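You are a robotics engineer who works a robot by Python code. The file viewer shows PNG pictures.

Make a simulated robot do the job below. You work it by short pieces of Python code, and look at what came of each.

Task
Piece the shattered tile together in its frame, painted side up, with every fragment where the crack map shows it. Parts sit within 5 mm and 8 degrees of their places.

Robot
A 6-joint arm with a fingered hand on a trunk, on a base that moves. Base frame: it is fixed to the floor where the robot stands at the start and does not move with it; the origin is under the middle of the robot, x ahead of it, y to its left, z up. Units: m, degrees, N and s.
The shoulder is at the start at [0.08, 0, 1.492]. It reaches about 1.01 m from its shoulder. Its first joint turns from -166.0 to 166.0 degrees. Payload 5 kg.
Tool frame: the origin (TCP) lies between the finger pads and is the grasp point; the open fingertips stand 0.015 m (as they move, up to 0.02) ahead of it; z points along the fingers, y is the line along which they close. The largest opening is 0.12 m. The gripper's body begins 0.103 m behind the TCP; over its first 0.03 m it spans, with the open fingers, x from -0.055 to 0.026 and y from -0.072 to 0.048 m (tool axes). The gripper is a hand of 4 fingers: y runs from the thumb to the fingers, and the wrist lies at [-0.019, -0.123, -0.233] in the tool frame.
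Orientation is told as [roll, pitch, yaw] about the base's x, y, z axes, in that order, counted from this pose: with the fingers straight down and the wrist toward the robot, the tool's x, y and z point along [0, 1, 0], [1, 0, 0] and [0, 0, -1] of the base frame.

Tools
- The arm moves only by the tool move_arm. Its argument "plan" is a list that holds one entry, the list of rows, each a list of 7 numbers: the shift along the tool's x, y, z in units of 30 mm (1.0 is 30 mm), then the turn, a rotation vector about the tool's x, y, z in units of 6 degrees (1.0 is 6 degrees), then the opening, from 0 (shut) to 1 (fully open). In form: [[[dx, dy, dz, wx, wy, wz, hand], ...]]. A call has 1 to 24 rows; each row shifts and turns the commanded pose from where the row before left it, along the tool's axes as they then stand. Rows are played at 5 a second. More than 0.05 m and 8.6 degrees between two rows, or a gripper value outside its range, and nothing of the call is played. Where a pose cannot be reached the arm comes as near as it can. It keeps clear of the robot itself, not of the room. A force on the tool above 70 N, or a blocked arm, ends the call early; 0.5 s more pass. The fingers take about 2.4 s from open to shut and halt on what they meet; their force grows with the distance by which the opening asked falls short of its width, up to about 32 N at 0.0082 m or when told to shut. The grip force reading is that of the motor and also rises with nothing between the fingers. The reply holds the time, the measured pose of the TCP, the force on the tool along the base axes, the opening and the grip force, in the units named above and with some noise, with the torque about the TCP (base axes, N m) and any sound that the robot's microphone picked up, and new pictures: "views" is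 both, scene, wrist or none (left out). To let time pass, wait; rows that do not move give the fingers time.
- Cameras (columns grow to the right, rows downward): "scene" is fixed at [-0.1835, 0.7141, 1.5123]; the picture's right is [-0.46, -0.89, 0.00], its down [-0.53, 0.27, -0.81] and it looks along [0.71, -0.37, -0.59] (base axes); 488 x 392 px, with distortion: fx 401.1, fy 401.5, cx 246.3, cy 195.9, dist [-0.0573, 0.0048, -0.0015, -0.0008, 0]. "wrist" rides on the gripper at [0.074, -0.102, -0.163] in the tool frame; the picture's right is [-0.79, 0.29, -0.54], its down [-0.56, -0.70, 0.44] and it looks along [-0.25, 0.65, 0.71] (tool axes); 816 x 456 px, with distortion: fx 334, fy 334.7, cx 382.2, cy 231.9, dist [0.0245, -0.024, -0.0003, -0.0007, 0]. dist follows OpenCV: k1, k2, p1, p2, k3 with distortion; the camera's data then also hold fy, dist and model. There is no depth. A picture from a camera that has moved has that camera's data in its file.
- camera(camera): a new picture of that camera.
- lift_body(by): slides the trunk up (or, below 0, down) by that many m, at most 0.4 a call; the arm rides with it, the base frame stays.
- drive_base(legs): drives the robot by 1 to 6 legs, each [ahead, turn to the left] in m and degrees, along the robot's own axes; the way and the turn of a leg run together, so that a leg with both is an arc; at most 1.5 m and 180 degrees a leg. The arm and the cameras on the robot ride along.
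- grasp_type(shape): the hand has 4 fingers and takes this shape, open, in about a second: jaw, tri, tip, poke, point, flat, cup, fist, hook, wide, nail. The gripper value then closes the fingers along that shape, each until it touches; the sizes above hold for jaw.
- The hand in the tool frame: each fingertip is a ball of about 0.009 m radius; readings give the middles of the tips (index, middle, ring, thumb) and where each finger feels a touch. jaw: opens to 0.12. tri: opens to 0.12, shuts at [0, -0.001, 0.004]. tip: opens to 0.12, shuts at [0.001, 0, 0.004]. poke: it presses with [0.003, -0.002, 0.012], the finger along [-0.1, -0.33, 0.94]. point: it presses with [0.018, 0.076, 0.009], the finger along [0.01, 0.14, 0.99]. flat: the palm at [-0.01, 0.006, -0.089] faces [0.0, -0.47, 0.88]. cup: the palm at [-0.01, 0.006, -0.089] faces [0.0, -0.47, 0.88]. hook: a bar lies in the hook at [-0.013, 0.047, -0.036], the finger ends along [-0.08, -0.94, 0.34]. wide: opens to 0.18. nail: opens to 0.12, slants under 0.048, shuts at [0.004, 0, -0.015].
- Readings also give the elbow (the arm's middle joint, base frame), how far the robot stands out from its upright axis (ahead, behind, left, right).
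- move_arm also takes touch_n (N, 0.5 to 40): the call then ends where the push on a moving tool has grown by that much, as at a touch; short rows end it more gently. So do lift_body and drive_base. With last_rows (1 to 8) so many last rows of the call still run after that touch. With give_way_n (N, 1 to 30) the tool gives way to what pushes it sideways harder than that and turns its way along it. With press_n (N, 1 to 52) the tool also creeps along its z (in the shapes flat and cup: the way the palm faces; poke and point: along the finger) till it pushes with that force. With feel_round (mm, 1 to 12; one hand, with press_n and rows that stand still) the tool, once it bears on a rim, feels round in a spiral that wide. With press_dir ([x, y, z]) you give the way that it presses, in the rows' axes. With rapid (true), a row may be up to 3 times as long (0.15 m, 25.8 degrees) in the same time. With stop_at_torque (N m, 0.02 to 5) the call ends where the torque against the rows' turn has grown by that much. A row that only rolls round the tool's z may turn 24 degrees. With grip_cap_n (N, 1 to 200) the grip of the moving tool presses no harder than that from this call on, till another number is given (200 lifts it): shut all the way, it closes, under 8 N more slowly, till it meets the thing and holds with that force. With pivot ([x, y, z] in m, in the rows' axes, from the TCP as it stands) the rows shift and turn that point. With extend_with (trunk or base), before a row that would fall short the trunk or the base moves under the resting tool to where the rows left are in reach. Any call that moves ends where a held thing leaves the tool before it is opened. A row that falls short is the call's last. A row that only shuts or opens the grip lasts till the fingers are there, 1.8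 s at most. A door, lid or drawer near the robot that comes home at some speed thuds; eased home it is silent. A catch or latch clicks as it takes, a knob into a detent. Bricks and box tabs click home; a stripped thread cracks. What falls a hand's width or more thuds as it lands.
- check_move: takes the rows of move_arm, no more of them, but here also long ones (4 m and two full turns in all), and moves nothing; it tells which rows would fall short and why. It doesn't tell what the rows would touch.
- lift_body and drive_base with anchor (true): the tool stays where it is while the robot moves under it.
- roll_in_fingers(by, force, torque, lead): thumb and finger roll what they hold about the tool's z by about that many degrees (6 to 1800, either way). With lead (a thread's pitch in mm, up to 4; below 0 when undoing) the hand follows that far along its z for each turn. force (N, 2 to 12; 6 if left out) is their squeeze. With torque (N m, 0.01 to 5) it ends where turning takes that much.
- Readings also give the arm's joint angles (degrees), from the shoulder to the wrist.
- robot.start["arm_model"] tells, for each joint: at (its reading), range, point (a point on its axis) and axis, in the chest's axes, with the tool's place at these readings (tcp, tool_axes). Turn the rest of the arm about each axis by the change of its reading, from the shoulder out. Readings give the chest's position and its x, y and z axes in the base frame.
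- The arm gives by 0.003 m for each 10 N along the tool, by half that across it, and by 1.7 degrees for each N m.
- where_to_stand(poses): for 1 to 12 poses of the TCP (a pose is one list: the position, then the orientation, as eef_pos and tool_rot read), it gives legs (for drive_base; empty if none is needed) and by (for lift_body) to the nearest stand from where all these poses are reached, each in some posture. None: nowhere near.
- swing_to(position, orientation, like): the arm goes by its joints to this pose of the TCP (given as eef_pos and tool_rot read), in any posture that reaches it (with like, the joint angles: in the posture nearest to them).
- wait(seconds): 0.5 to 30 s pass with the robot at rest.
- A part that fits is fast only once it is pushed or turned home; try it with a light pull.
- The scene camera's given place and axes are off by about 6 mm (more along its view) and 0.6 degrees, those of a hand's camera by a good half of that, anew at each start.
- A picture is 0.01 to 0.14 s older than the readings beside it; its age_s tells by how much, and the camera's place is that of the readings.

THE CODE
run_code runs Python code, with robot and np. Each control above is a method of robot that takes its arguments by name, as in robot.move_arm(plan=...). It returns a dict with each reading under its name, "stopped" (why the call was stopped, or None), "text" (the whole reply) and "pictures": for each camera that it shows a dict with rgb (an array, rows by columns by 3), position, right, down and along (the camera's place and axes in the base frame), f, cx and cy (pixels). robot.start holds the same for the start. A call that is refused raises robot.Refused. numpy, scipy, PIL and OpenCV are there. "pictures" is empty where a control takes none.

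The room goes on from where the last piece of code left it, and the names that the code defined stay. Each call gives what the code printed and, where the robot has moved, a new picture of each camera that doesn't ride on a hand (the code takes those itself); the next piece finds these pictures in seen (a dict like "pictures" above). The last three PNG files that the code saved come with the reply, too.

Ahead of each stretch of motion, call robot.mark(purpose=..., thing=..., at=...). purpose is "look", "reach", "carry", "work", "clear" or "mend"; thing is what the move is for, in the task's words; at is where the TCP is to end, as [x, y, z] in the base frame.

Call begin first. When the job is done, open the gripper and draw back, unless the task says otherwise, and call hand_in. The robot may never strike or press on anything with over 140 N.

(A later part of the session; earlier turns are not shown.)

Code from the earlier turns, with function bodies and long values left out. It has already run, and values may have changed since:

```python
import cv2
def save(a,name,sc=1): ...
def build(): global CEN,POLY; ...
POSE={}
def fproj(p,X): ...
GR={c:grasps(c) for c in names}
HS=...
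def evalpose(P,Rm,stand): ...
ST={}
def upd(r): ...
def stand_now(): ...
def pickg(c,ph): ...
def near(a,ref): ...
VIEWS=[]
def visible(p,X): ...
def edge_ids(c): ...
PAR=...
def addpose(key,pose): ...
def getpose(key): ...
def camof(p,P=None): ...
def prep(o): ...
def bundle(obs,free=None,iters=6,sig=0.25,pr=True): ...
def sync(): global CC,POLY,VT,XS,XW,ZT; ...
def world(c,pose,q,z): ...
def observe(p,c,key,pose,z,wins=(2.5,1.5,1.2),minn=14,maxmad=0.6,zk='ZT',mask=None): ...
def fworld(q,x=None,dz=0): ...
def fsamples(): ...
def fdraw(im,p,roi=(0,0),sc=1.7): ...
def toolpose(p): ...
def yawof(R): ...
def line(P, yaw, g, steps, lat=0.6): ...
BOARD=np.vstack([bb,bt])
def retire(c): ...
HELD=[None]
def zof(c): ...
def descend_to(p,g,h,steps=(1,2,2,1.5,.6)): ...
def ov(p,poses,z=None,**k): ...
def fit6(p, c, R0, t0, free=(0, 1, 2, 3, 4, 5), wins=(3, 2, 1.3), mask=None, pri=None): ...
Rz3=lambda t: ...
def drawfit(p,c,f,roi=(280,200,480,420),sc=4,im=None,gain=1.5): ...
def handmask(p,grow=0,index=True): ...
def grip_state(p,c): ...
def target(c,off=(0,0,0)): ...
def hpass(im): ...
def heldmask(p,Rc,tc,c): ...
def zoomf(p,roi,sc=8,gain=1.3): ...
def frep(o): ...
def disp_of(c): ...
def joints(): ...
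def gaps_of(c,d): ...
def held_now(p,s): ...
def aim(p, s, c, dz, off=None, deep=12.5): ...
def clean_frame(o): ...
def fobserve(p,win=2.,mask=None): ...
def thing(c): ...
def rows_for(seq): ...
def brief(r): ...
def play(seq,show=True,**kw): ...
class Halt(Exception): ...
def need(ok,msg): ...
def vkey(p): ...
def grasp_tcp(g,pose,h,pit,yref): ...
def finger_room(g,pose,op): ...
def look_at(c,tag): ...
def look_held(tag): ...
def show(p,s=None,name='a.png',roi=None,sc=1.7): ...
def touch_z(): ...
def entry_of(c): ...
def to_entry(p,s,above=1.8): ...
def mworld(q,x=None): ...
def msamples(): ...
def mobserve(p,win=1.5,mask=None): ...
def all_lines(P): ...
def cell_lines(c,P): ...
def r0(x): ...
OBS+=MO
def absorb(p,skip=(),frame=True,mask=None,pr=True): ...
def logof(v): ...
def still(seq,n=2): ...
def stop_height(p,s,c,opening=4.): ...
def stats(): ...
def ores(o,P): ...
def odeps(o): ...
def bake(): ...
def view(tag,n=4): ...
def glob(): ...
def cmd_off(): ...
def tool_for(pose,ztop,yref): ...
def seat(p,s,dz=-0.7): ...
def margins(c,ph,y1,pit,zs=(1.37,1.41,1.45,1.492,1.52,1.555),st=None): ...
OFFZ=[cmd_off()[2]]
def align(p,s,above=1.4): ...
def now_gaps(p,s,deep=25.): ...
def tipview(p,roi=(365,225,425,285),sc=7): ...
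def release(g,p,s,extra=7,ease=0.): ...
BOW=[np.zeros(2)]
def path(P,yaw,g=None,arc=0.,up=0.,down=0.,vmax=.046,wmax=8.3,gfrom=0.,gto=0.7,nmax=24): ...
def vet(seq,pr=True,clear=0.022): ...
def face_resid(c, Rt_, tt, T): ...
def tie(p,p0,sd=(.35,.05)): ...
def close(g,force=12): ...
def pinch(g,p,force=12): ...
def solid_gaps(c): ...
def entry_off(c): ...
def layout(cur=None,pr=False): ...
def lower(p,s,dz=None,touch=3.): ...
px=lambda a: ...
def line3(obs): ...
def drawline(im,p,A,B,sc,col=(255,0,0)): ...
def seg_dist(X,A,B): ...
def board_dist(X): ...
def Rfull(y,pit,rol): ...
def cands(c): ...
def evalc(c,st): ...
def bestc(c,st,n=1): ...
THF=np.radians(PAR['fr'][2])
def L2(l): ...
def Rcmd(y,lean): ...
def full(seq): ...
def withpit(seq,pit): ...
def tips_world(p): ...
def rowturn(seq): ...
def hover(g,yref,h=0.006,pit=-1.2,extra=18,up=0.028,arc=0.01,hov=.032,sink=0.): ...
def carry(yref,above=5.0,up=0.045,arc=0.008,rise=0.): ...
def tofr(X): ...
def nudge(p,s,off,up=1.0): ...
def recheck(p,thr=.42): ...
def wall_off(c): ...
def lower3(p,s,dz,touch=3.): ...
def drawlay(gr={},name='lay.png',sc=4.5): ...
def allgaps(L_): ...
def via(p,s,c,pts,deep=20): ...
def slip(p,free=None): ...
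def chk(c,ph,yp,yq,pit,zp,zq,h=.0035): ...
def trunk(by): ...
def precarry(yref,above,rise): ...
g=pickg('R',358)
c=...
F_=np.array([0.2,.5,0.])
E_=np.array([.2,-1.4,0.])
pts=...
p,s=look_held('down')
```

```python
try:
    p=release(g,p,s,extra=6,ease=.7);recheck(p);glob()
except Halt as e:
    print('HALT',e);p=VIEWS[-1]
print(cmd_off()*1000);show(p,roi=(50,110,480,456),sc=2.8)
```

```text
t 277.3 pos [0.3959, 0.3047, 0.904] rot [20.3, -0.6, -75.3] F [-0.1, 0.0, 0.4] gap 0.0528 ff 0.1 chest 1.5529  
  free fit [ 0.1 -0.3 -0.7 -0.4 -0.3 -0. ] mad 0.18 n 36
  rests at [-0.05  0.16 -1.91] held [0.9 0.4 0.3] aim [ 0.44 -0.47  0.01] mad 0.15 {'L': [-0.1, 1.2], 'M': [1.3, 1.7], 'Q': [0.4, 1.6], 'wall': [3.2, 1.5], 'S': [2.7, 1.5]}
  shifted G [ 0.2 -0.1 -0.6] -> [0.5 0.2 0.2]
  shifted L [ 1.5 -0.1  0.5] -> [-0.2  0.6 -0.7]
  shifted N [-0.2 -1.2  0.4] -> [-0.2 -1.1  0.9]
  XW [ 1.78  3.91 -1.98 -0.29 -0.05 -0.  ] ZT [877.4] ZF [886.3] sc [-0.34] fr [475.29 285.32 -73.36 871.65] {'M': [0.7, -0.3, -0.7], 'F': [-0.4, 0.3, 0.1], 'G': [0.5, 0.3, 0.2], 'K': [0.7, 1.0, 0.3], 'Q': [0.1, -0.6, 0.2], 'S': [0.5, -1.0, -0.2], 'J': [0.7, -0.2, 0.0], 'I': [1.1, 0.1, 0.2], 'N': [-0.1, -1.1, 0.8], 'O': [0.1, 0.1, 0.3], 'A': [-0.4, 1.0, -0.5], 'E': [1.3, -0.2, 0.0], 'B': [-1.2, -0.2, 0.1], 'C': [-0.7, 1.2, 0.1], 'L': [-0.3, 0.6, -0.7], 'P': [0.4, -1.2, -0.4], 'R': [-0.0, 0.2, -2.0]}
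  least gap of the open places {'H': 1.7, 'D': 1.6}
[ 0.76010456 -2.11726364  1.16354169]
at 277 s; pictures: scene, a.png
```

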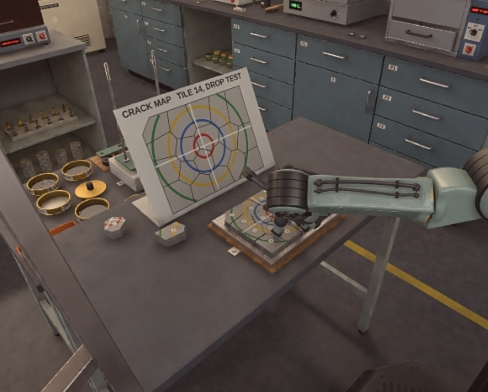

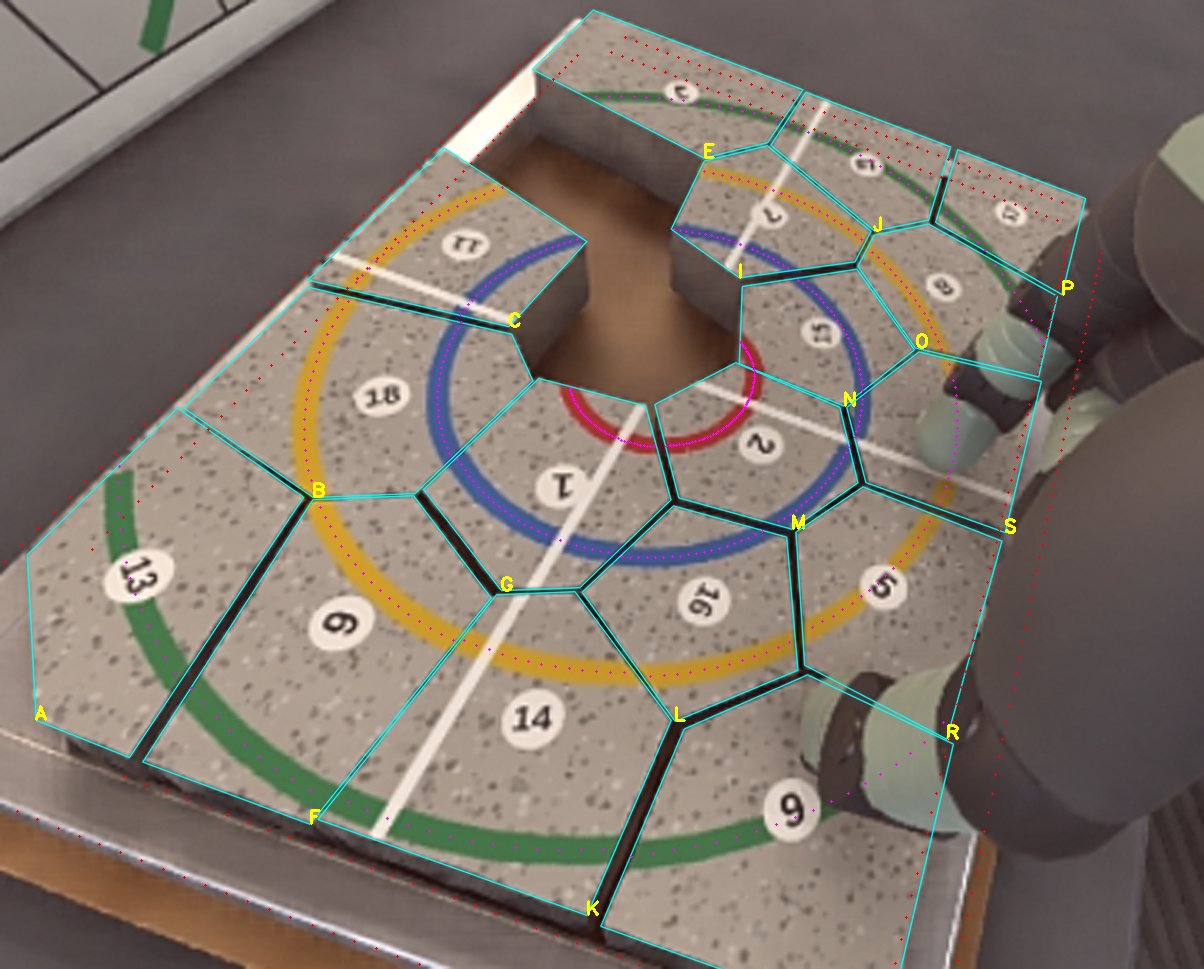

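```python
best={}
for gg in GR['H']:
    k=tuple(gg['ed'])
    best.setdefault(k,[]).append(gg)
for k,l in best.items():
    for gg in sorted(l,key=lambda x:x['cost'])[:3]:
        print(k,'ph',gg['ph'],'mid',gg['mid'].round(1),'w %.1f an %.1f off %.1f mg %.1f cost %.1f'%(gg['w'],gg['an'],gg['off'],gg['mg'],gg['cost']),'pick',round(near(np.degrees(POSE['H'][2])+gg['ph'],40)),'place',round(near(np.degrees(THF)+gg['ph'],30)))
print((POLY['H']-CEN['H']).round(1))
for st_ in [(0,0,45.5),(0,0,35),(0,0,55),(0,0,65),(.05,.05,45.5),(.07,.07,45.5),(0,.1,45),(0,.15,30),(0,.2,20)]:
    print(st_)
    for b in bestc('H',st_,2): print('   ',b)
```

```text
(np.int64(3), np.int64(6)) ph 22 mid [-1.1  4.9] w 52.6 an 18.0 off 2.5 mg 7.0 cost 3.2 pick 168 place -51
(np.int64(3), np.int64(6)) ph 22 mid [-1.5  5.9] w 52.0 an 18.0 off 3.5 mg 8.1 cost 3.2 pick 168 place -51
(np.int64(3), np.int64(6)) ph 22 mid [-0.7  4. ] w 53.2 an 18.0 off 1.5 mg 6.0 cost 3.4 pick 168 place -51
(np.int64(3), np.int64(0)) ph 44 mid [ 4.3 -2.8] w 51.1 an 16.7 off 3.5 mg 6.7 cost 3.4 pick 190 place -29
(np.int64(3), np.int64(0)) ph 46 mid [ 5.1 -3.3] w 50.5 an 14.0 off 4.5 mg 6.4 cost 3.4 pick 192 place -27
(np.int64(3), np.int64(0)) ph 46 mid [ 4.4 -2.7] w 50.9 an 14.0 off 3.5 mg 5.4 cost 3.4 pick 192 place -27
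(np.int64(4), np.int64(0)) ph 72 mid [-5.2  0.1] w 45.6 an 14.8 off 2.8 mg 7.8 cost 2.3 pick 218 place -1
(np.int64(4), np.int64(0)) ph 72 mid [-4.3 -0.2] w 46.1 an 14.8 off 1.8 mg 6.8 cost 2.4 pick 218 place -1
(np.int64(4), np.int64(0)) ph 72 mid [-6.2  0.4] w 45.1 an 14.8 off 3.8 mg 8.9 cost 2.5 pick 218 place -1
(np.int64(4), np.int64(1)) ph 98 mid [ 3.1 -0.6] w 45.4 an 11.8 off 1.2 mg 8.7 cost 1.2 pick -116 place 25
(np.int64(4), np.int64(1)) ph 98 mid [ 4.1 -0.5] w 45.0 an 11.8 off 2.2 mg 9.7 cost 1.3 pick -116 place 25
(np.int64(4), np.int64(1)) ph 98 mid [ 2.1 -0.8] w 45.8 an 11.8 off 0.2 mg 7.7 cost 1.3 pick -116 place 25
(np.int64(5), np.int64(1)) ph 128 mid [-6.8 -2.7] w 50.3 an 19.8 off 4.8 mg 6.1 cost 5.1 pick -86 place 55
(np.int64(5), np.int64(1)) ph 128 mid [-5.9 -2.1] w 50.8 an 19.8 off 3.8 mg 5.1 cost 5.1 pick -86 place 55
(np.int64(5), np.int64(1)) ph 126 mid [-6.9 -2.4] w 50.2 an 17.1 off 4.8 mg 4.8 cost 5.1 pick -88 place 53
(np.int64(5), np.int64(2)) ph 150 mid [1.6 4.8] w 53.2 an 12.8 off 3.2 mg 6.8 cost 2.4 pick -64 place 77
(np.int64(5), np.int64(2)) ph 148 mid [1.8 4.7] w 53.2 an 13.2 off 3.2 mg 6.7 cost 2.5 pick -66 place 75
(np.int64(5), np.int64(2)) ph 150 mid [1.1 4. ] w 53.6 an 12.7 off 2.2 mg 5.7 cost 2.6 pick -64 place 77
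(np.int64(6), np.int64(2)) ph 174 mid [-0.1 -3. ] w 51.9 an 13.2 off 1.0 mg 9.9 cost 1.3 pick -40 place 101
(np.int64(6), np.int64(2)) ph 174 mid [-0. -2.] w 52.4 an 13.2 off 0.0 mg 8.9 cost 1.3 pick -40 place 101
(np.int64(6), np.int64(2)) ph 174 mid [-0.2 -4. ] w 51.5 an 13.2 off 2.0 mg 11.0 cost 1.5 pick -40 place 101
[[-25.1 -14.9]
 [ -3.9 -27.8]
 [ 22.3 -18.4]
 [ 30.8   6.3]
 [ 18.3  21.2]
 [-17.4  23.7]
 [-28.2  11.8]]
(0, 0, 45.5)
    (np.float64(5.8), 'H', 228, 0, 'an11', 14, 155, [6, -7, -99, -99, -99, -99, -99], [-30, -26, -21, -15, -8, -1, 6])
    (np.float64(110.8), 'H', 252, -10, 'an15', 38, 179, [7, 0, -99, -99, -99, -99, -99], [-36, -31, -26, -20, -13, -5, 2])
(0, 0, 35)
    (np.float64(8.1), 'H', 228, 0, 'an11', 14, 155, [4, -13, -99, -99, -99, -99, -99], [-30, -26, -20, -15, -8, -1, 6])
    (np.float64(111.8), 'H', 252, -10, 'an15', 38, 179, [7, -3, -99, -99, -99, -99, -99], [-36, -31, -26, -20, -13, -5, 2])
(0, 0, 55)
    (np.float64(6.3), 'H', 228, 0, 'an11', 14, 155, [6, -7, -99, -99, -99, -99, -99], [-30, -26, -21, -15, -8, 0, 5])
    (np.float64(10.3), 'H', 248, -10, 'an20', 34, 175, [7, -4, -99, -99, -99, -99, -99], [-35, -30, -25, -19, -12, -4, 4])
(0, 0, 65)
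    (np.float64(114.2), 'H', 226, 0, 'an14', 12, 153, [2, -99, -99, -99, -99, -99, -99], [-29, -25, -20, -14, -7, 1, 0])
    (np.float64(119.9), 'H', 204, 10, 'an17', -10, 131, [0, -99, -99, -99, -99, -99, -99], [-24, -20, -15, -9, -2, 6, -6])
(0.05, 0.05, 45.5)
    (np.float64(9.4), 'H', 204, -10, 'an17', -10, 131, [4, -12, -99, -99, -99, -99, -99], [-122, -118, -13, -8, -2, 4, 9])
    (np.float64(10.6), 'H', 222, -20, 'an19', 8, 149, [5, -4, -99, -99, -99, -99, -99], [-124, -121, -17, -12, -6, 0, 4])
(0.07, 0.07, 45.5)
    (np.float64(7.5), 'H', 204, -10, 'an17', -10, 131, [6, 6, 2, -99, -99, -99, -99], [-124, -120, -15, -10, -4, 2, 7])
    (np.float64(111.1), 'H', 148, 20, 'an13', -66, 75, [3, -5, -99, -99, -99, -99, -99], [-113, -109, -4, 2, 7, 13, 18])
(0, 0.1, 45)
    (np.float64(7.5), 'H', 204, -10, 'an17', -10, 131, [6, 1, -99, -99, -99, -99, -99], [-124, -120, -15, -10, -4, 2, 7])
    (np.float64(111.4), 'H', 204, 0, 'an17', -10, 131, [3, 3, 3, -1, -99, -99, -99], [-128, -24, -19, -14, -8, -1, 4])
(0, 0.15, 30)
    (np.float64(7.8), 'H', 202, -10, 'an18', -12, 129, [5, 5, 5, -8, -99, -99, -99], [-126, -122, -17, -12, -6, 0, 5])
    (np.float64(8.4), 'H', 204, -20, 'an17', -10, 131, [7, -2, -99, -99, -99, -99, -99], [-121, -118, -13, -8, -3, 3, 8])
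(0, 0.2, 20)
    (np.float64(8.6), 'H', 202, -20, 'an18', -12, 129, [8, 8, 6, -99, -99, -99, -99], [-123, -120, -15, -10, -5, 1, 6])
    (np.float64(109.6), 'H', 174, -10, 'an13', -40, 101, [2, 1, -99, -99, -99, -99, -99], [-117, -112, -7, -1, 4, 11, 15])
at 277 s; pictures: none, as the robot has not moved
```

```python
print(HS.round(3)); print(BOARD)
g=pickg('H',228);st=stand_now()[:3]
for rol in (0,-5,5):
  for zt in (1.27,1.255,1.24):
    P,y=grasp_tcp(g,POSE['H'],.0036,L2([-3,rol]),14);Rm=Rcmd(y,[-3,rol]);o=[]
    for dz,dt in ((0,0),(.032,0),(.08,.048),(.13,.098),(.18,.148),(.25,.218)):
        PP=(P+[0,0,dz])[None];mg,cl,q,E=evalpose(PP,Rm,(*st,zt+dt));X=PP[:,None]+np.einsum('nij,kj->nki',Rm,HS[:,:3]);d=(board_dist(X)-HS[:,3])[0]
        o.append((float(mg[0].round(1)),float(cl[0].round(3)),int(d.argmin()),float(d.min().round(3))))
    print(rol,zt,o,E.round(2))
```

```text
[[ 0.     0.045  0.     0.012]
 [ 0.    -0.045  0.     0.012]
 [ 0.     0.055 -0.04   0.018]
 [ 0.    -0.055 -0.04   0.018]
 [-0.04   0.05  -0.05   0.02 ]
 [ 0.     0.04  -0.09   0.028]
 [-0.035  0.04  -0.09   0.028]
 [-0.015 -0.03  -0.1    0.045]
 [-0.015 -0.02  -0.135  0.05 ]
 [ 0.074 -0.102 -0.163  0.035]
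 [ 0.04  -0.08  -0.16   0.035]
 [-0.019 -0.07  -0.165  0.048]
 [-0.019 -0.123 -0.233  0.06 ]]
[[0.59723204 0.55931846 0.84947535]
 [0.70734909 0.15672736 0.84947535]
 [0.83609347 0.18609893 1.12325201]
 [0.71281905 0.59497558 1.12619408]]
0 1.27 [(7.1, 0.038, 8, 0.038), (11.4, 0.035, 6, 0.035), (11.4, 0.03, 6, 0.03), (11.4, 0.032, 6, 0.032), (11.4, 0.034, 4, 0.034), (11.4, 0.058, 4, 0.058)] [[0.29 0.35 1.32]]
0 1.255 [(9.3, 0.038, 8, 0.038), (12.9, 0.035, 6, 0.035), (12.9, 0.03, 6, 0.03), (12.9, 0.032, 6, 0.032), (12.9, 0.034, 4, 0.034), (12.9, 0.058, 4, 0.058)] [[0.29 0.35 1.31]]
0 1.24 [(11.2, 0.038, 8, 0.038), (14.2, 0.035, 6, 0.035), (14.2, 0.03, 6, 0.03), (14.2, 0.032, 6, 0.032), (14.2, 0.034, 4, 0.034), (14.2, 0.058, 4, 0.058)] [[0.29 0.35 1.3 ]]
-5 1.27 [(-4.0, 0.045, 9, 0.045), (2.6, 0.042, 6, 0.042), (2.6, 0.039, 6, 0.039), (2.6, 0.039, 4, 0.039), (2.6, 0.039, 4, 0.039), (2.6, 0.063, 4, 0.063)] [[0.29 0.36 1.35]]
-5 1.255 [(-0.4, 0.045, 9, 0.045), (4.7, 0.042, 6, 0.042), (4.7, 0.039, 6, 0.039), (4.7, 0.039, 4, 0.039), (4.7, 0.039, 4, 0.039), (4.7, 0.063, 4, 0.063)] [[0.29 0.36 1.34]]
-5 1.24 [(2.3, 0.045, 9, 0.045), (6.4, 0.042, 6, 0.042), (6.4, 0.039, 6, 0.039), (6.4, 0.039, 4, 0.039), (6.4, 0.039, 4, 0.039), (6.4, 0.063, 4, 0.063)] [[0.29 0.36 1.32]]
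5 1.27 [(14.1, 0.026, 8, 0.026), (17.7, 0.028, 6, 0.028), (17.7, 0.023, 6, 0.023), (17.7, 0.024, 6, 0.024), (17.7, 0.029, 4, 0.029), (17.7, 0.052, 4, 0.052)] [[0.29 0.34 1.3 ]]
5 1.255 [(15.9, 0.026, 8, 0.026), (19.0, 0.028, 6, 0.028), (19.0, 0.023, 6, 0.023), (19.0, 0.024, 6, 0.024), (19.0, 0.029, 4, 0.029), (19.0, 0.052, 4, 0.052)] [[0.29 0.34 1.29]]
5 1.24 [(17.5, 0.026, 8, 0.026), (20.2, 0.028, 6, 0.028), (20.2, 0.023, 6, 0.023), (20.2, 0.024, 6, 0.024), (20.2, 0.029, 4, 0.029), (20.2, 0.052, 4, 0.052)] [[0.29 0.34 1.28]]
at 277 s; pictures: none, as the robot has not moved
```

```python
ims=[]
for tag in ('hoverL','preL'):
    v=[v for v in VIEWS if v['tag']==tag][-1];im=np.ascontiguousarray(np.clip(v['rgb']*1.2,0,255).astype(np.uint8));cm=camof(v)
    for a,b in ((0,3),(0,1),(3,2)):
        X=BOARD[a]+np.linspace(0,1,60)[:,None]*(BOARD[b]-BOARD[a]);ok=visible(cm,X);uv=fproj(cm,X)
        for u in uv[ok]: cv2.circle(im,(int(u[0]),int(u[1])),1,(255,0,0),-1)
    ims.append(im)
save(np.vstack(ims),'b.png',1.3)
```

```text
at 277 s; pictures: b.png
```

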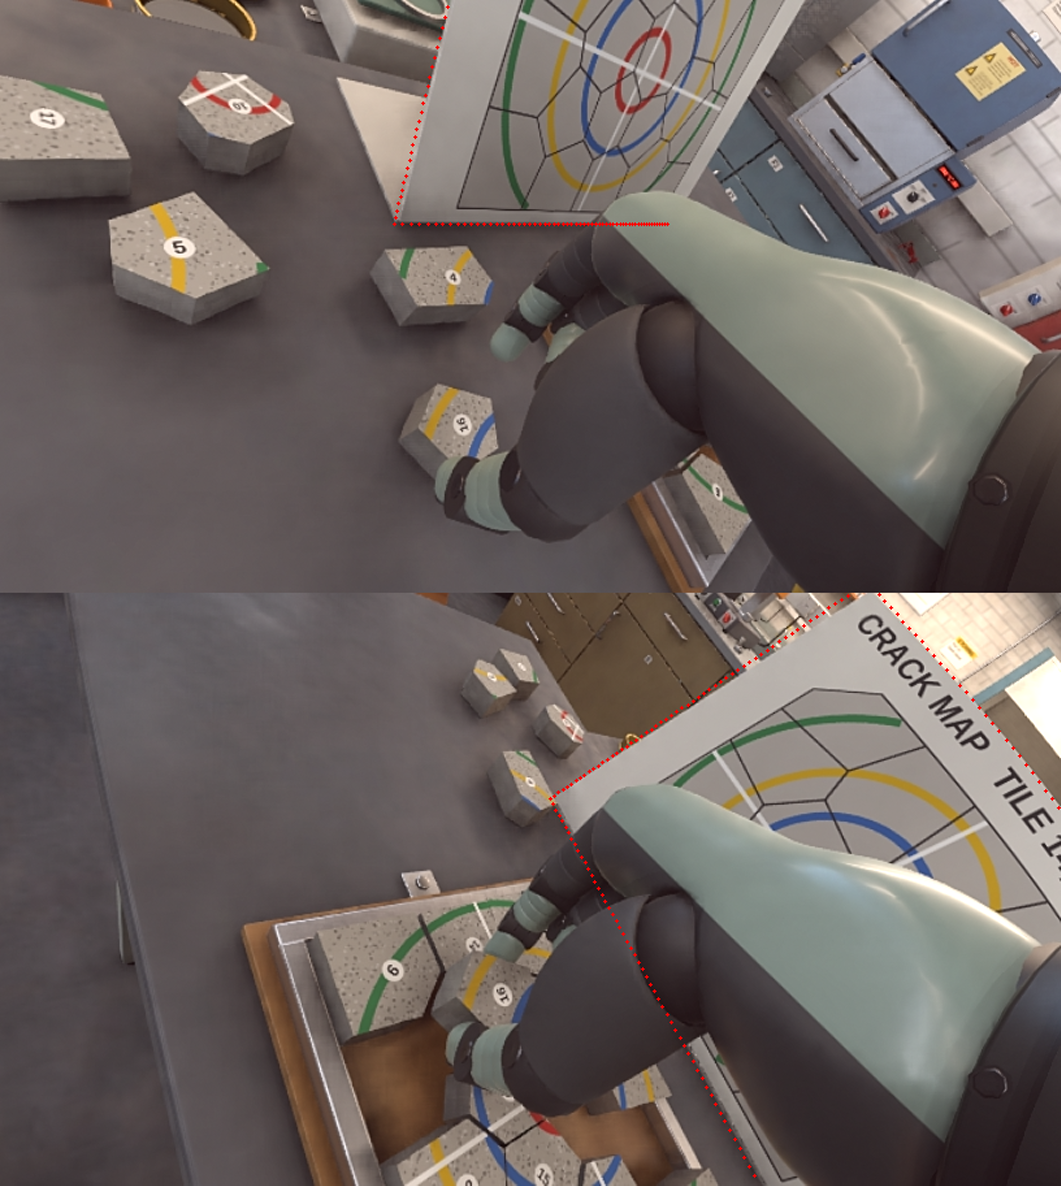

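```python
OFFZ[0]=-.001;BOW[0]=np.array([-.012,.008])
try:
    p=hover(g,14,h=.004,pit=[-3,0],up=.022,arc=0.,sink=.285)
except Halt as e:
    print('HALT',e);p=VIEWS[-1]
brief(ST['r']);show(p);print(POSE['H'],cmd_off()*1000)
```

```text
rows 13 joint margin 9.9 board 0.077 | every row is in reach
  trunk 1.5528 -> 1.2703 [0.6252, 0.6664, 0.9108] 
  hoverH [ 0.54  0.13  0.11 -0.02 -0.06  0.05] [('H', 43, 0.19)]
  t 284.0 pos [0.6252, 0.6664, 0.9108] rot [0.5, -2.9, 14.1] F [-0.6, -0.8, -0.3] gap 0.0681 ff 0.0 chest 1.2703  
[0.63063505 0.65944377 2.54833594] [ 2.56610235 -0.973788    0.45383222]
at 284 s; pictures: scene, a.png
```

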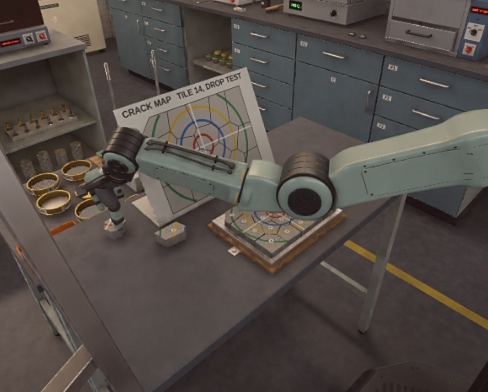

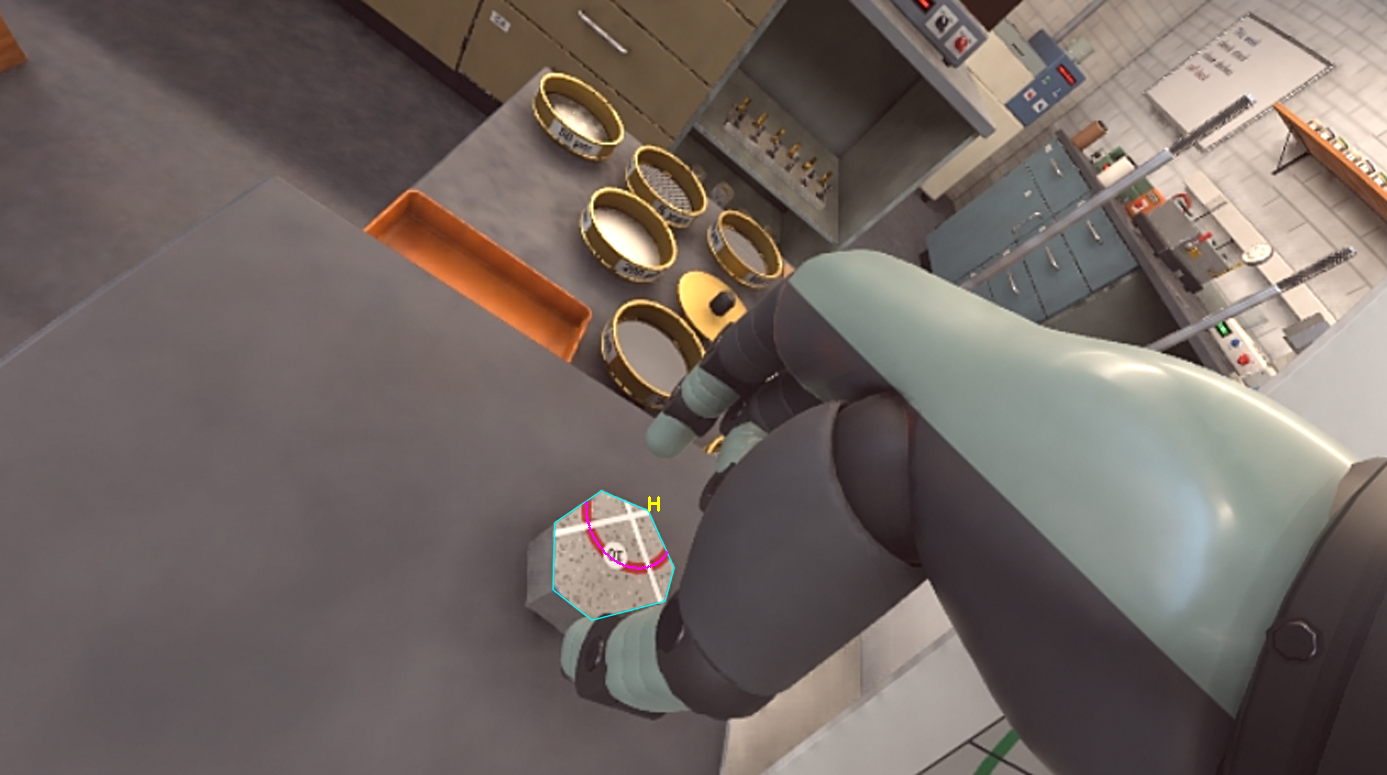

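```python
try:
    p=pinch(g,p,13)
except Halt as e:
    print('HALT',e);p=VIEWS[-1]
brief(ST['r']);show(p,roi=(250,180,520,430),sc=3.5);print(cmd_off()*1000)
if HELD[0]:
    s=slip(p);print('tips under top',((held_now(p,s)[1][2]-tips_world(p)[:,2])*1000).round(1))
    c='H';print(entry_off(c),gaps_of(c,entry_off(c)),layout(c)[0][c],gaps_of(c,layout(c)[0][c]));print(precarry(155,7,.29))
```

```text
atH [-0.27  0.35  0.34 -0.05 -0.02 -0.  ] [('H', 33, 0.18)]
  grasp error mm [-0.1  0.6  1. ]
  t 287.1 pos [0.6292, 0.6647, 0.8757] rot [0.3, -2.9, 13.7] F [-0.6, -0.2, 0.0] gap 0.0471 ff 13.2 chest 1.2702 [[-0.0009, 0.0248, 0.0035], None, None, [-0.0006, -0.0269, 0.0029]] 
in hand H moved [ 0.2  -0.5  -0.25] mad 0.14 n 27 top centre in tool [-6.   0.5 -1. ] tips under top [5.8 4.5]
  t 287.1 pos [0.6292, 0.6647, 0.8757] rot [0.3, -2.9, 13.7] F [-0.6, -0.2, 0.0] gap 0.0471 ff 13.2 chest 1.2702 [[-0.0009, 0.0248, 0.0035], None, None, [-0.0006, -0.0269, 0.0029]] 
[ 2.56708228 -0.25328264  1.73809476]
tips under top [3.3 5.3]
[0.94682961 0.61947543 0.07892922] {'B': [2.5, 2.5], 'C': [2.0, 2.0], 'G': [2.0, 2.0], 'M': [2.2, 2.5], 'N': [2.9, 2.5], 'I': [1.9, 1.8]} [ 0.60249947  0.18626962 -0.27362486] {'B': [2.5, 2.6], 'C': [2.3, 2.6], 'G': [1.5, 1.7], 'M': [1.7, 1.9], 'N': [2.7, 2.2], 'I': [2.1, 1.9]}
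19 [15. 26. 34. 39. 43. 44. 42. 39. 36. 32. 28. 24. 20. 16. 12.  9.  7.  5.
  8.] [0.08 0.07 0.06 0.05 0.05 0.06 0.07 0.08 0.09 0.1  0.11 0.12 0.14 0.14
 0.14 0.13 0.12 0.12 0.11]
True
at 287 s; pictures: scene, a.png
```

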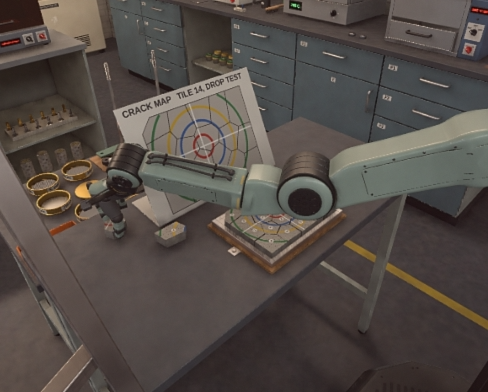

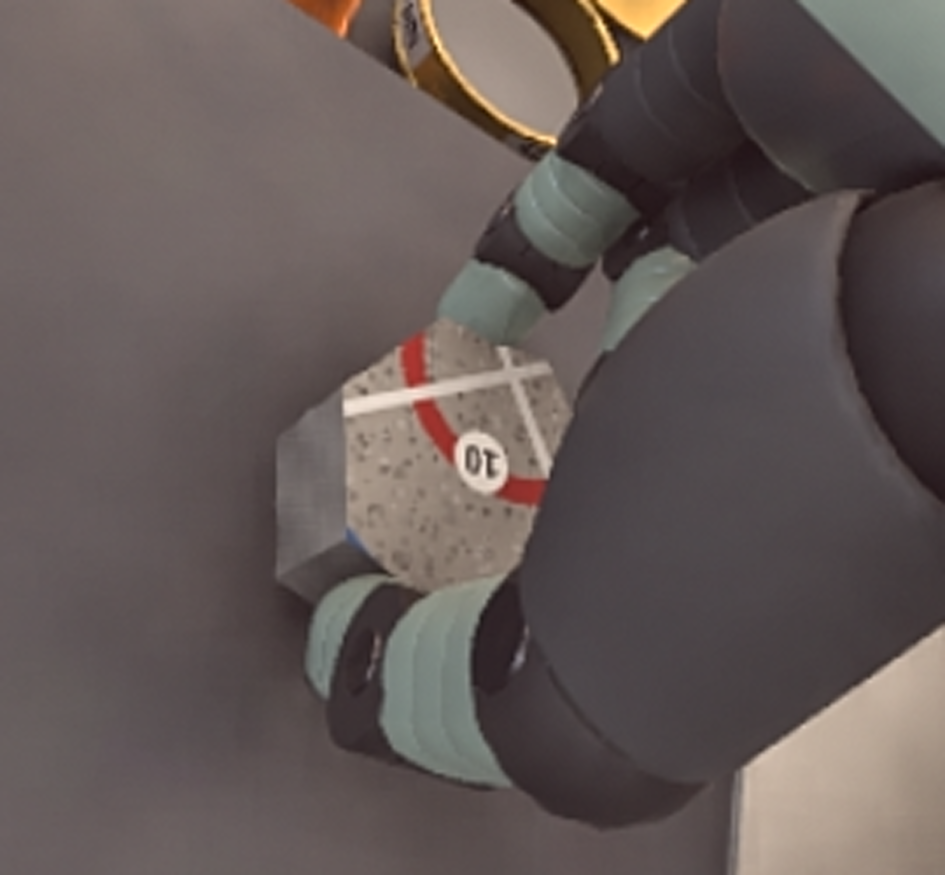

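```python
print(ST['r']['trunk travel left (down, up)'])
try:
    robot.mark(purpose='carry',thing=thing('H')+' to its place in the frame',at=[*target('H')[:2].round(3).tolist(),.888])
    trunk(min(.289,ST['r']['trunk travel left (down, up)'][1]-.001))
    p=view('liftH');s=slip(p);print(s['tool'].round(2),s['rms']);need(abs(s['tool'][3:]).max()<3 and s['rms']<.06,'slipped')
    p,s=carry(155,above=7.5,up=0,arc=0)
    aim(p,s,c,0,entry_off(c),25);stop_height(p,s,c);print(now_gaps(p,s));show(p,s)
except Halt as e:
    print('HALT',e);show(p,s)
brief(ST['r']);print(cmd_off()*1000)
```

```text
[-0.547, 0.293]
  trunk 1.2702 -> 1.556 [0.6302, 0.6646, 1.1648] 
[-0.16 -0.13  0.09  0.07  0.82  0.18] 0.018162762353402237
  rows 21 joint margin 4.6 board 0.050 | every row is in reach
  preH slip [-0.81 -0.03  0.98 -0.74  1.8  -0.38] rms 0.022 [-0.07  0.19  0.91  0.   -0.01  0.03] [('C', 22, 0.22), ('E', 55, 0.32), ('I', 62, 0.17), ('J', 75, 0.33), ('M', 18, 0.26), ('N', 37, 0.45), ('O', 58, 0.53), ('P', 47, 0.44), ('Q', 16, 0.3), ('R', 42, 0.27), ('S', 44, 0.61), ('frame', 82, 0.55)]
  held: off by [ 1.14 -1.81] mm -0.43 deg; top 30.5 over seat; tilt [1.4 0.6]
  tips under top [2.5 4.7] must stop 13.6 mm above seat ('M', 'I')
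(array([-1.1,  0. ,  0.5]), {'B': [1.5, 1.3], 'C': [2.9, 2.6], 'G': [-0.1, -0.2], 'M': [0.5, 1.0], 'N': [3.0, 2.8], 'I': [3.5, 3.7]}, 'dz 30.5')
  t 296.0 pos [0.4918, 0.2792, 0.9166] rot [-0.4, -3.2, 154.6] F [-0.1, -0.6, -1.8] gap 0.045 ff 12.9 chest 1.5561 [[-0.0013, 0.0253, 0.0042], None, None, [-0.0011, -0.0267, 0.0039]] 
[ 1.70780134 -1.82791828  1.11563904]
at 296 s; pictures: scene, a.png
```

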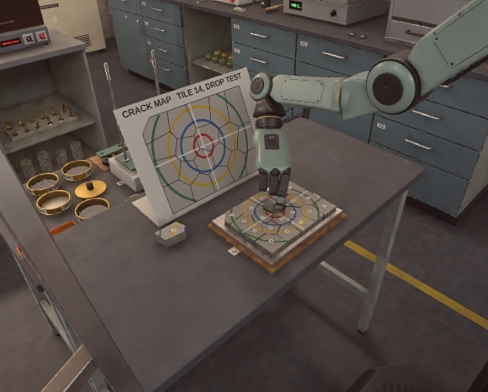

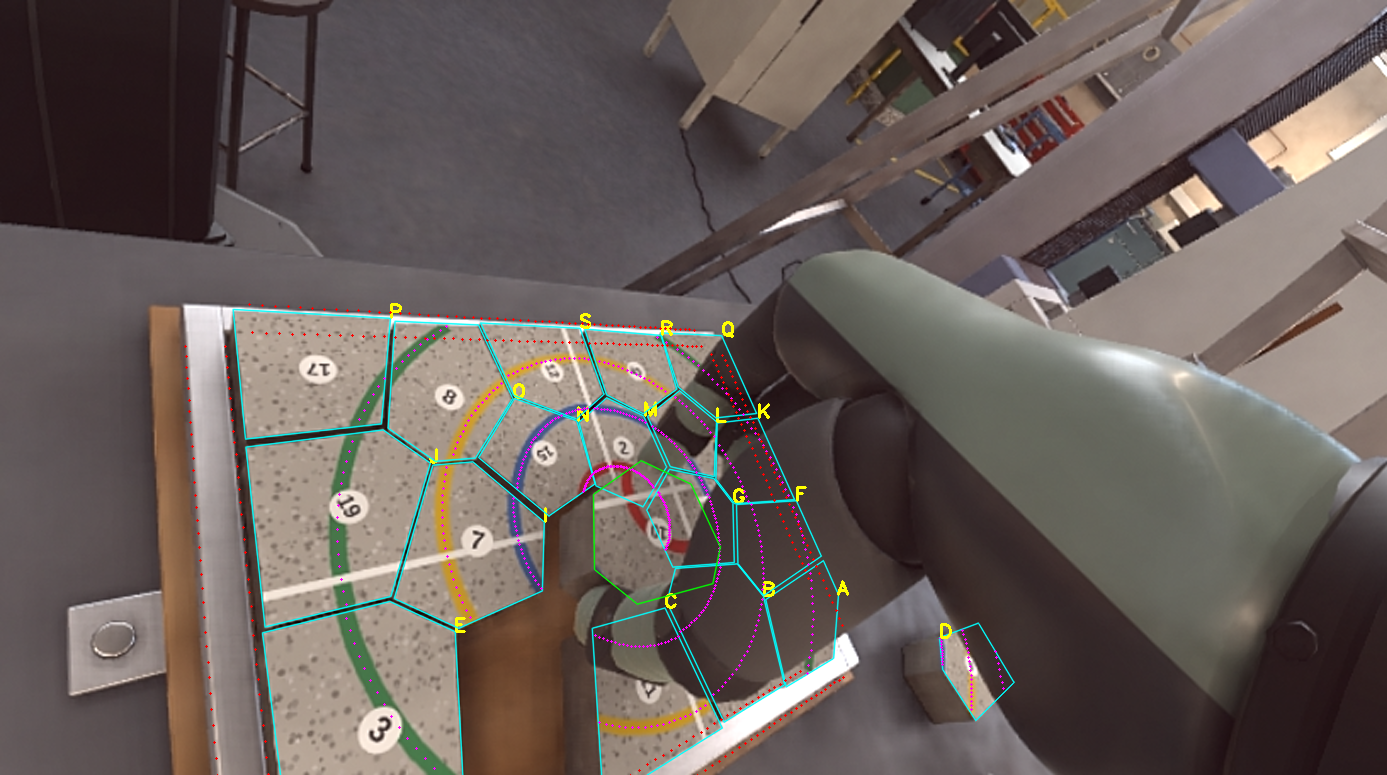

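```python
os_=[o for o in OBS if o['p'] is p];k=vkey(p)
fo=[o for o in os_ if o['c']=='frame'][0];r_=ores(fo,PAR)
for key in sorted({(round(s_[2],1),round(s_[3],1),int(s_[4])) for s_ in fo['S']}):
    m=np.array([(round(s_[2],1),round(s_[3],1),int(s_[4]))==key for s_ in fo['S']]);print(key,m.sum(),r_[m].mean().round(2),r_[m].std().round(2))
keep=PAR[k].copy();bundle([o for o in os_ if o['c'] not in('frame','S')],free=lambda x:x==k,pr=False);print(PAR[k].round(2),[(o['c'],float(round(1.48*np.median(abs(ores(o,PAR))),2))) for o in os_]);print(now_gaps(p,s))
show(p,s,roi=(270,220,480,420),sc=4.5)
```

```text
(np.float64(0.0), np.float64(-1.0), 0) 11 0.07 0.11
(np.float64(0.0), np.float64(-1.0), 1) 2 0.14 0.01
(np.float64(0.0), np.float64(1.0), 0) 1 -0.13 0.0
(np.float64(0.0), np.float64(1.0), 1) 3 -0.18 0.03
(np.float64(1.0), np.float64(0.0), 0) 33 0.46 0.11
(np.float64(1.0), np.float64(0.0), 1) 32 -0.24 0.49
[-0.11  0.3   1.01 -0.04 -0.03  0.06] [('C', 0.19), ('E', 0.34), ('I', 0.22), ('J', 0.31), ('M', 0.28), ('N', 0.45), ('O', 0.47), ('P', 0.34), ('Q', 0.15), ('R', 0.26), ('S', 0.75), ('frame', 0.55)]
(array([-1.1,  0. ,  0.5]), {'B': [1.5, 1.4], 'C': [2.9, 2.6], 'G': [-0.0, -0.2], 'M': [0.5, 1.0], 'N': [2.9, 2.8], 'I': [3.5, 3.6]}, 'dz 30.5')
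at 296 s; pictures: a.png
```

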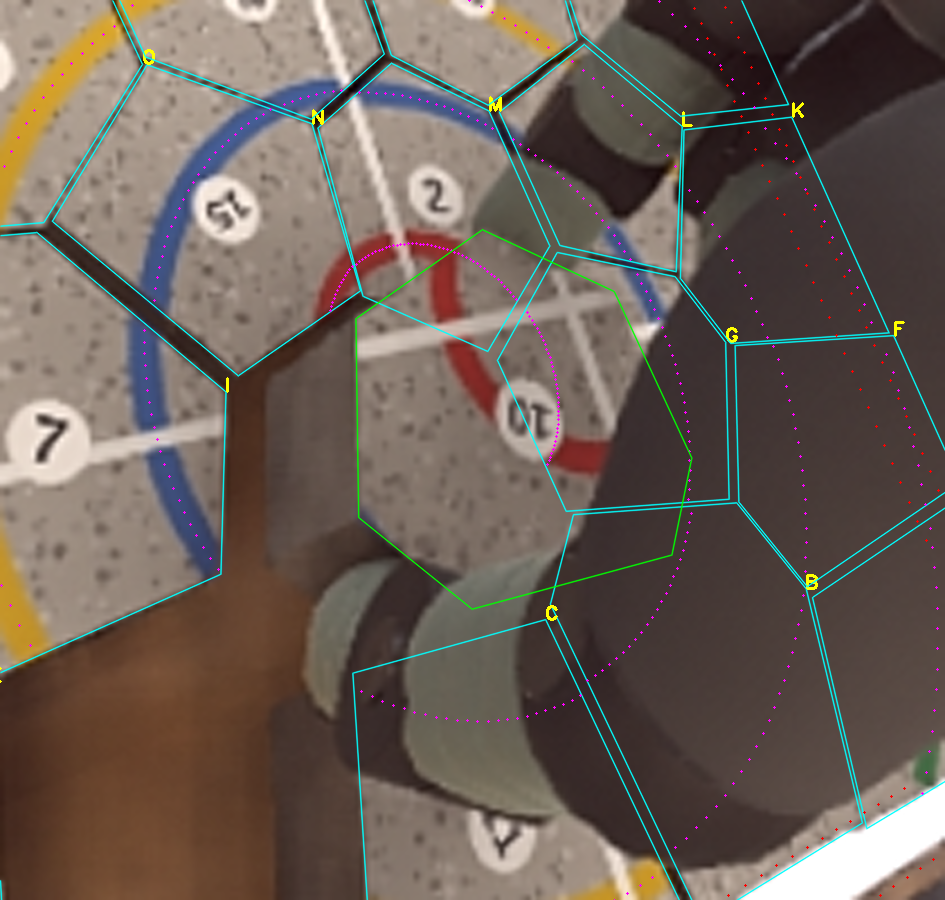

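```python
recheck(p,.5);print(entry_off(c),gaps_of(c,entry_off(c)))
p,s=align(p,s,2.2);show(p,s,roi=(270,220,480,420),sc=4.5)
```

```text
shifted S [ 0.5 -1.  -0.2] -> [ 1.  -1.2  0.4]
[0.94682961 0.61947543 0.07892922] {'B': [2.5, 2.5], 'C': [2.0, 2.0], 'G': [2.0, 2.0], 'M': [2.2, 2.5], 'N': [2.9, 2.5], 'I': [1.9, 1.8]}
  held: off by [ 0.88 -1.93] mm -0.45 deg; top 30.5 over seat; tilt [1.4 0.6]
  lowH slip [-0.79 -0.06  0.95 -0.72  1.8  -0.36] rms 0.022 [-0.19  0.76  1.38  0.08 -0.1  -0.04] [('C', 19, 0.2), ('E', 55, 0.32), ('I', 59, 0.19), ('J', 75, 0.29), ('M', 17, 0.25), ('N', 36, 0.43), ('O', 58, 0.63), ('R', 41, 0.3), ('S', 52, 0.27), ('frame', 76, 0.55)]
  now (array([ 0.7, -0.1,  0.4]), {'B': [2.9, 2.8], 'C': [2.9, 2.7], 'G': [1.7, 1.6], 'M': [1.3, 1.8], 'N': [2.2, 2.0], 'I': [1.8, 1.9]}, 'dz 26.7')
at 297 s; pictures: scene, a.png
```

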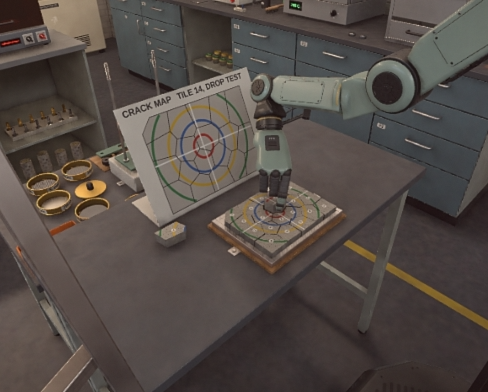

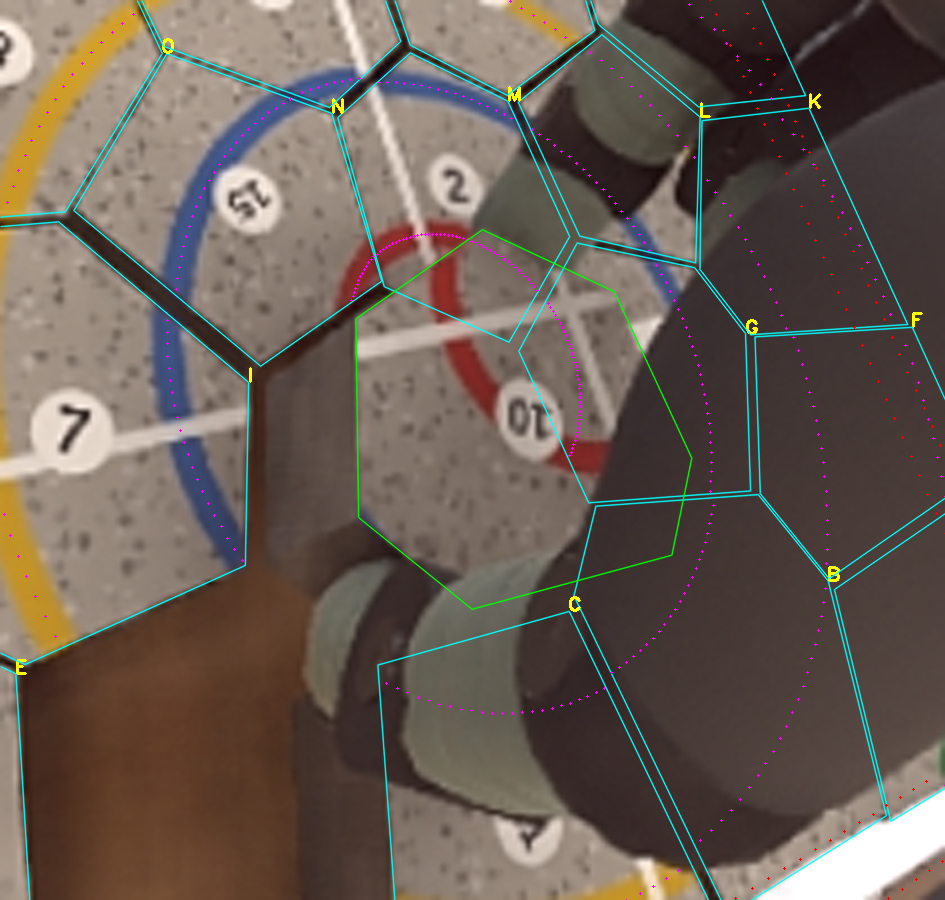

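```python
F_=np.array([0.7,.1,0.1]);E_=np.array([.8,.2,0.2])
pts=[(*(E_+(F_-E_)*w),z) for w,z in ((0,26.0),(0,25),(0,23.8),(.15,22),(.4,19.7),(.7,17.7),(1,16.2),(1,15.1),(1,14.2),(1,13.5),(1,13.0))]
r=play(still(via(p,s,c,pts,deep=21),1),touch_n=2.2);p,s=look_held('down');aim(p,s,c,0);print(now_gaps(p,s,25),now_gaps(p,s,12));show(p,s,roi=(270,220,480,420),sc=4.5)
```

```text
t 299.2 pos [0.4926, 0.2765, 0.901] rot [-0.2, -3.2, 154.1] F [0.0, -0.3, -0.7] gap 0.045 ff 12.9 chest 1.5561 [[0.0003, 0.0246, 0.0044], None, None, [-0.0008, -0.0269, 0.0042]] 
  downH slip [-0.82 -0.06  0.96 -0.68  1.89 -0.35] rms 0.023 [ 0.19  0.19  0.02  0.08 -0.25 -0.02] [('E', 55, 0.38), ('I', 51, 0.23), ('J', 75, 0.28), ('M', 17, 0.26), ('N', 36, 0.44), ('O', 58, 0.66), ('P', 54, 0.47), ('Q', 23, 0.72), ('R', 36, 0.31), ('S', 60, 0.28), ('frame', 80, 0.6)]
  held: off by [-0.04  0.91] mm -0.13 deg; top 14.1 over seat; tilt [1.2 0.7]
(array([ 1.6, -0.3, -0.1]), {'B': [3.6, 3.6], 'C': [2.8, 3.0], 'G': [2.4, 2.6], 'M': [1.7, 2.0], 'N': [1.9, 1.4], 'I': [1.0, 0.9]}, 'dz 14.1') (array([ 1.5, -0. , -0.1]), {'B': [3.3, 3.4], 'C': [2.5, 2.7], 'G': [2.4, 2.5], 'M': [2.0, 2.2], 'N': [2.2, 1.7], 'I': [1.2, 1.0]}, 'dz 14.1')
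at 299 s; pictures: scene, a.png
```

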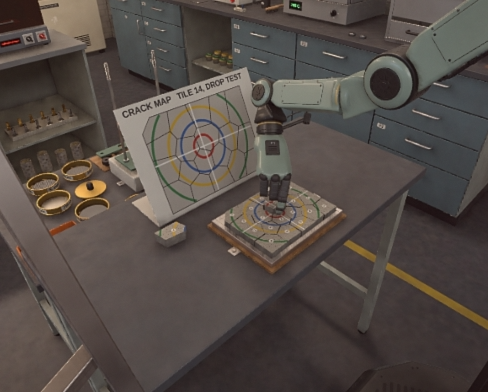

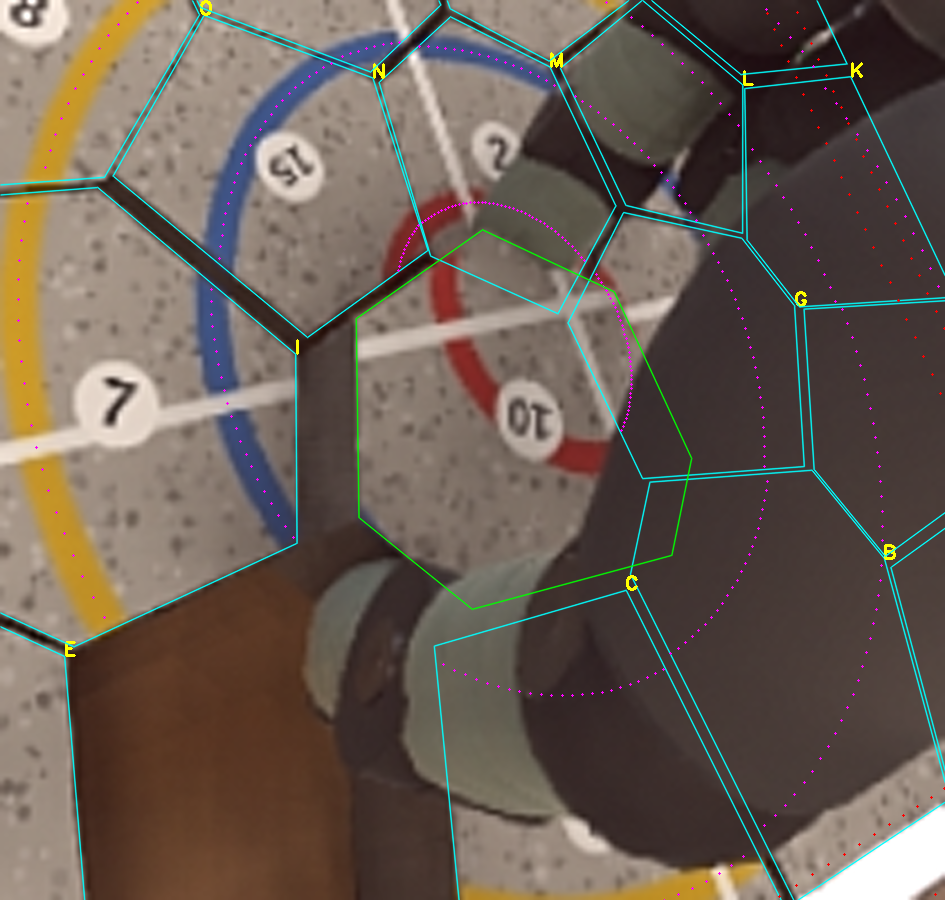

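```python
try:
    p=release(g,p,s,extra=6,ease=.8);recheck(p,.45);glob()
except Halt as e:
    print('HALT',e);p=VIEWS[-1]
print(cmd_off()*1000);show(p,roi=(100,130,530,456),sc=2.8)
```

```text
t 300.8 pos [0.4925, 0.2764, 0.901] rot [-0.2, -3.1, 154.1] F [0.0, 0.0, 0.2] gap 0.0565 ff 0.1 chest 1.5561  
  free fit [-0.1  0.1 -0.1 -0.3 -0.5 -0.1] mad 0.10 n 37
  rests at [ 0.42 -1.12  0.09] held [ 1.5 -0.  -0.1] aim [ 0.6   0.19 -0.27] mad 0.16 {'B': [3.3, 3.3], 'C': [3.8, 3.8], 'G': [1.2, 1.3], 'M': [0.4, 0.8], 'N': [1.4, 1.1], 'I': [1.8, 1.7]}
  shifted I [1.1 0.1 0.2] -> [1.5 0.2 0.2]
  shifted O [0.1 0.1 0.3] -> [0.5 0.8 0.9]
  XW [ 1.81  3.86 -2.04 -0.27 -0.03 -0.01] ZT [877.3] ZF [886.2] sc [-0.36] fr [475.3  285.28 -73.37 871.63] {'M': [0.7, -0.2, -0.6], 'F': [-0.5, 0.3, 0.1], 'G': [0.5, 0.2, 0.2], 'K': [0.7, 1.0, 0.3], 'Q': [0.1, -0.6, 0.2], 'S': [1.1, -1.3, 0.3], 'J': [0.6, -0.1, 0.1], 'I': [1.6, 0.2, 0.2], 'N': [-0.2, -1.0, 0.6], 'O': [0.5, 0.9, 0.8], 'A': [-0.4, 1.0, -0.4], 'E': [1.3, -0.3, -0.0], 'B': [-1.2, -0.2, 0.1], 'C': [-0.7, 1.2, -0.0], 'L': [-0.3, 0.6, -0.7], 'P': [0.3, -1.3, -0.3], 'R': [0.2, 0.2, -1.5], 'H': [0.5, -1.1, 0.1]}
  least gap of the open places {'D': 1.7}
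[ 2.37943987 -1.1217077   1.4297662 ]
at 301 s; pictures: scene, a.png
```

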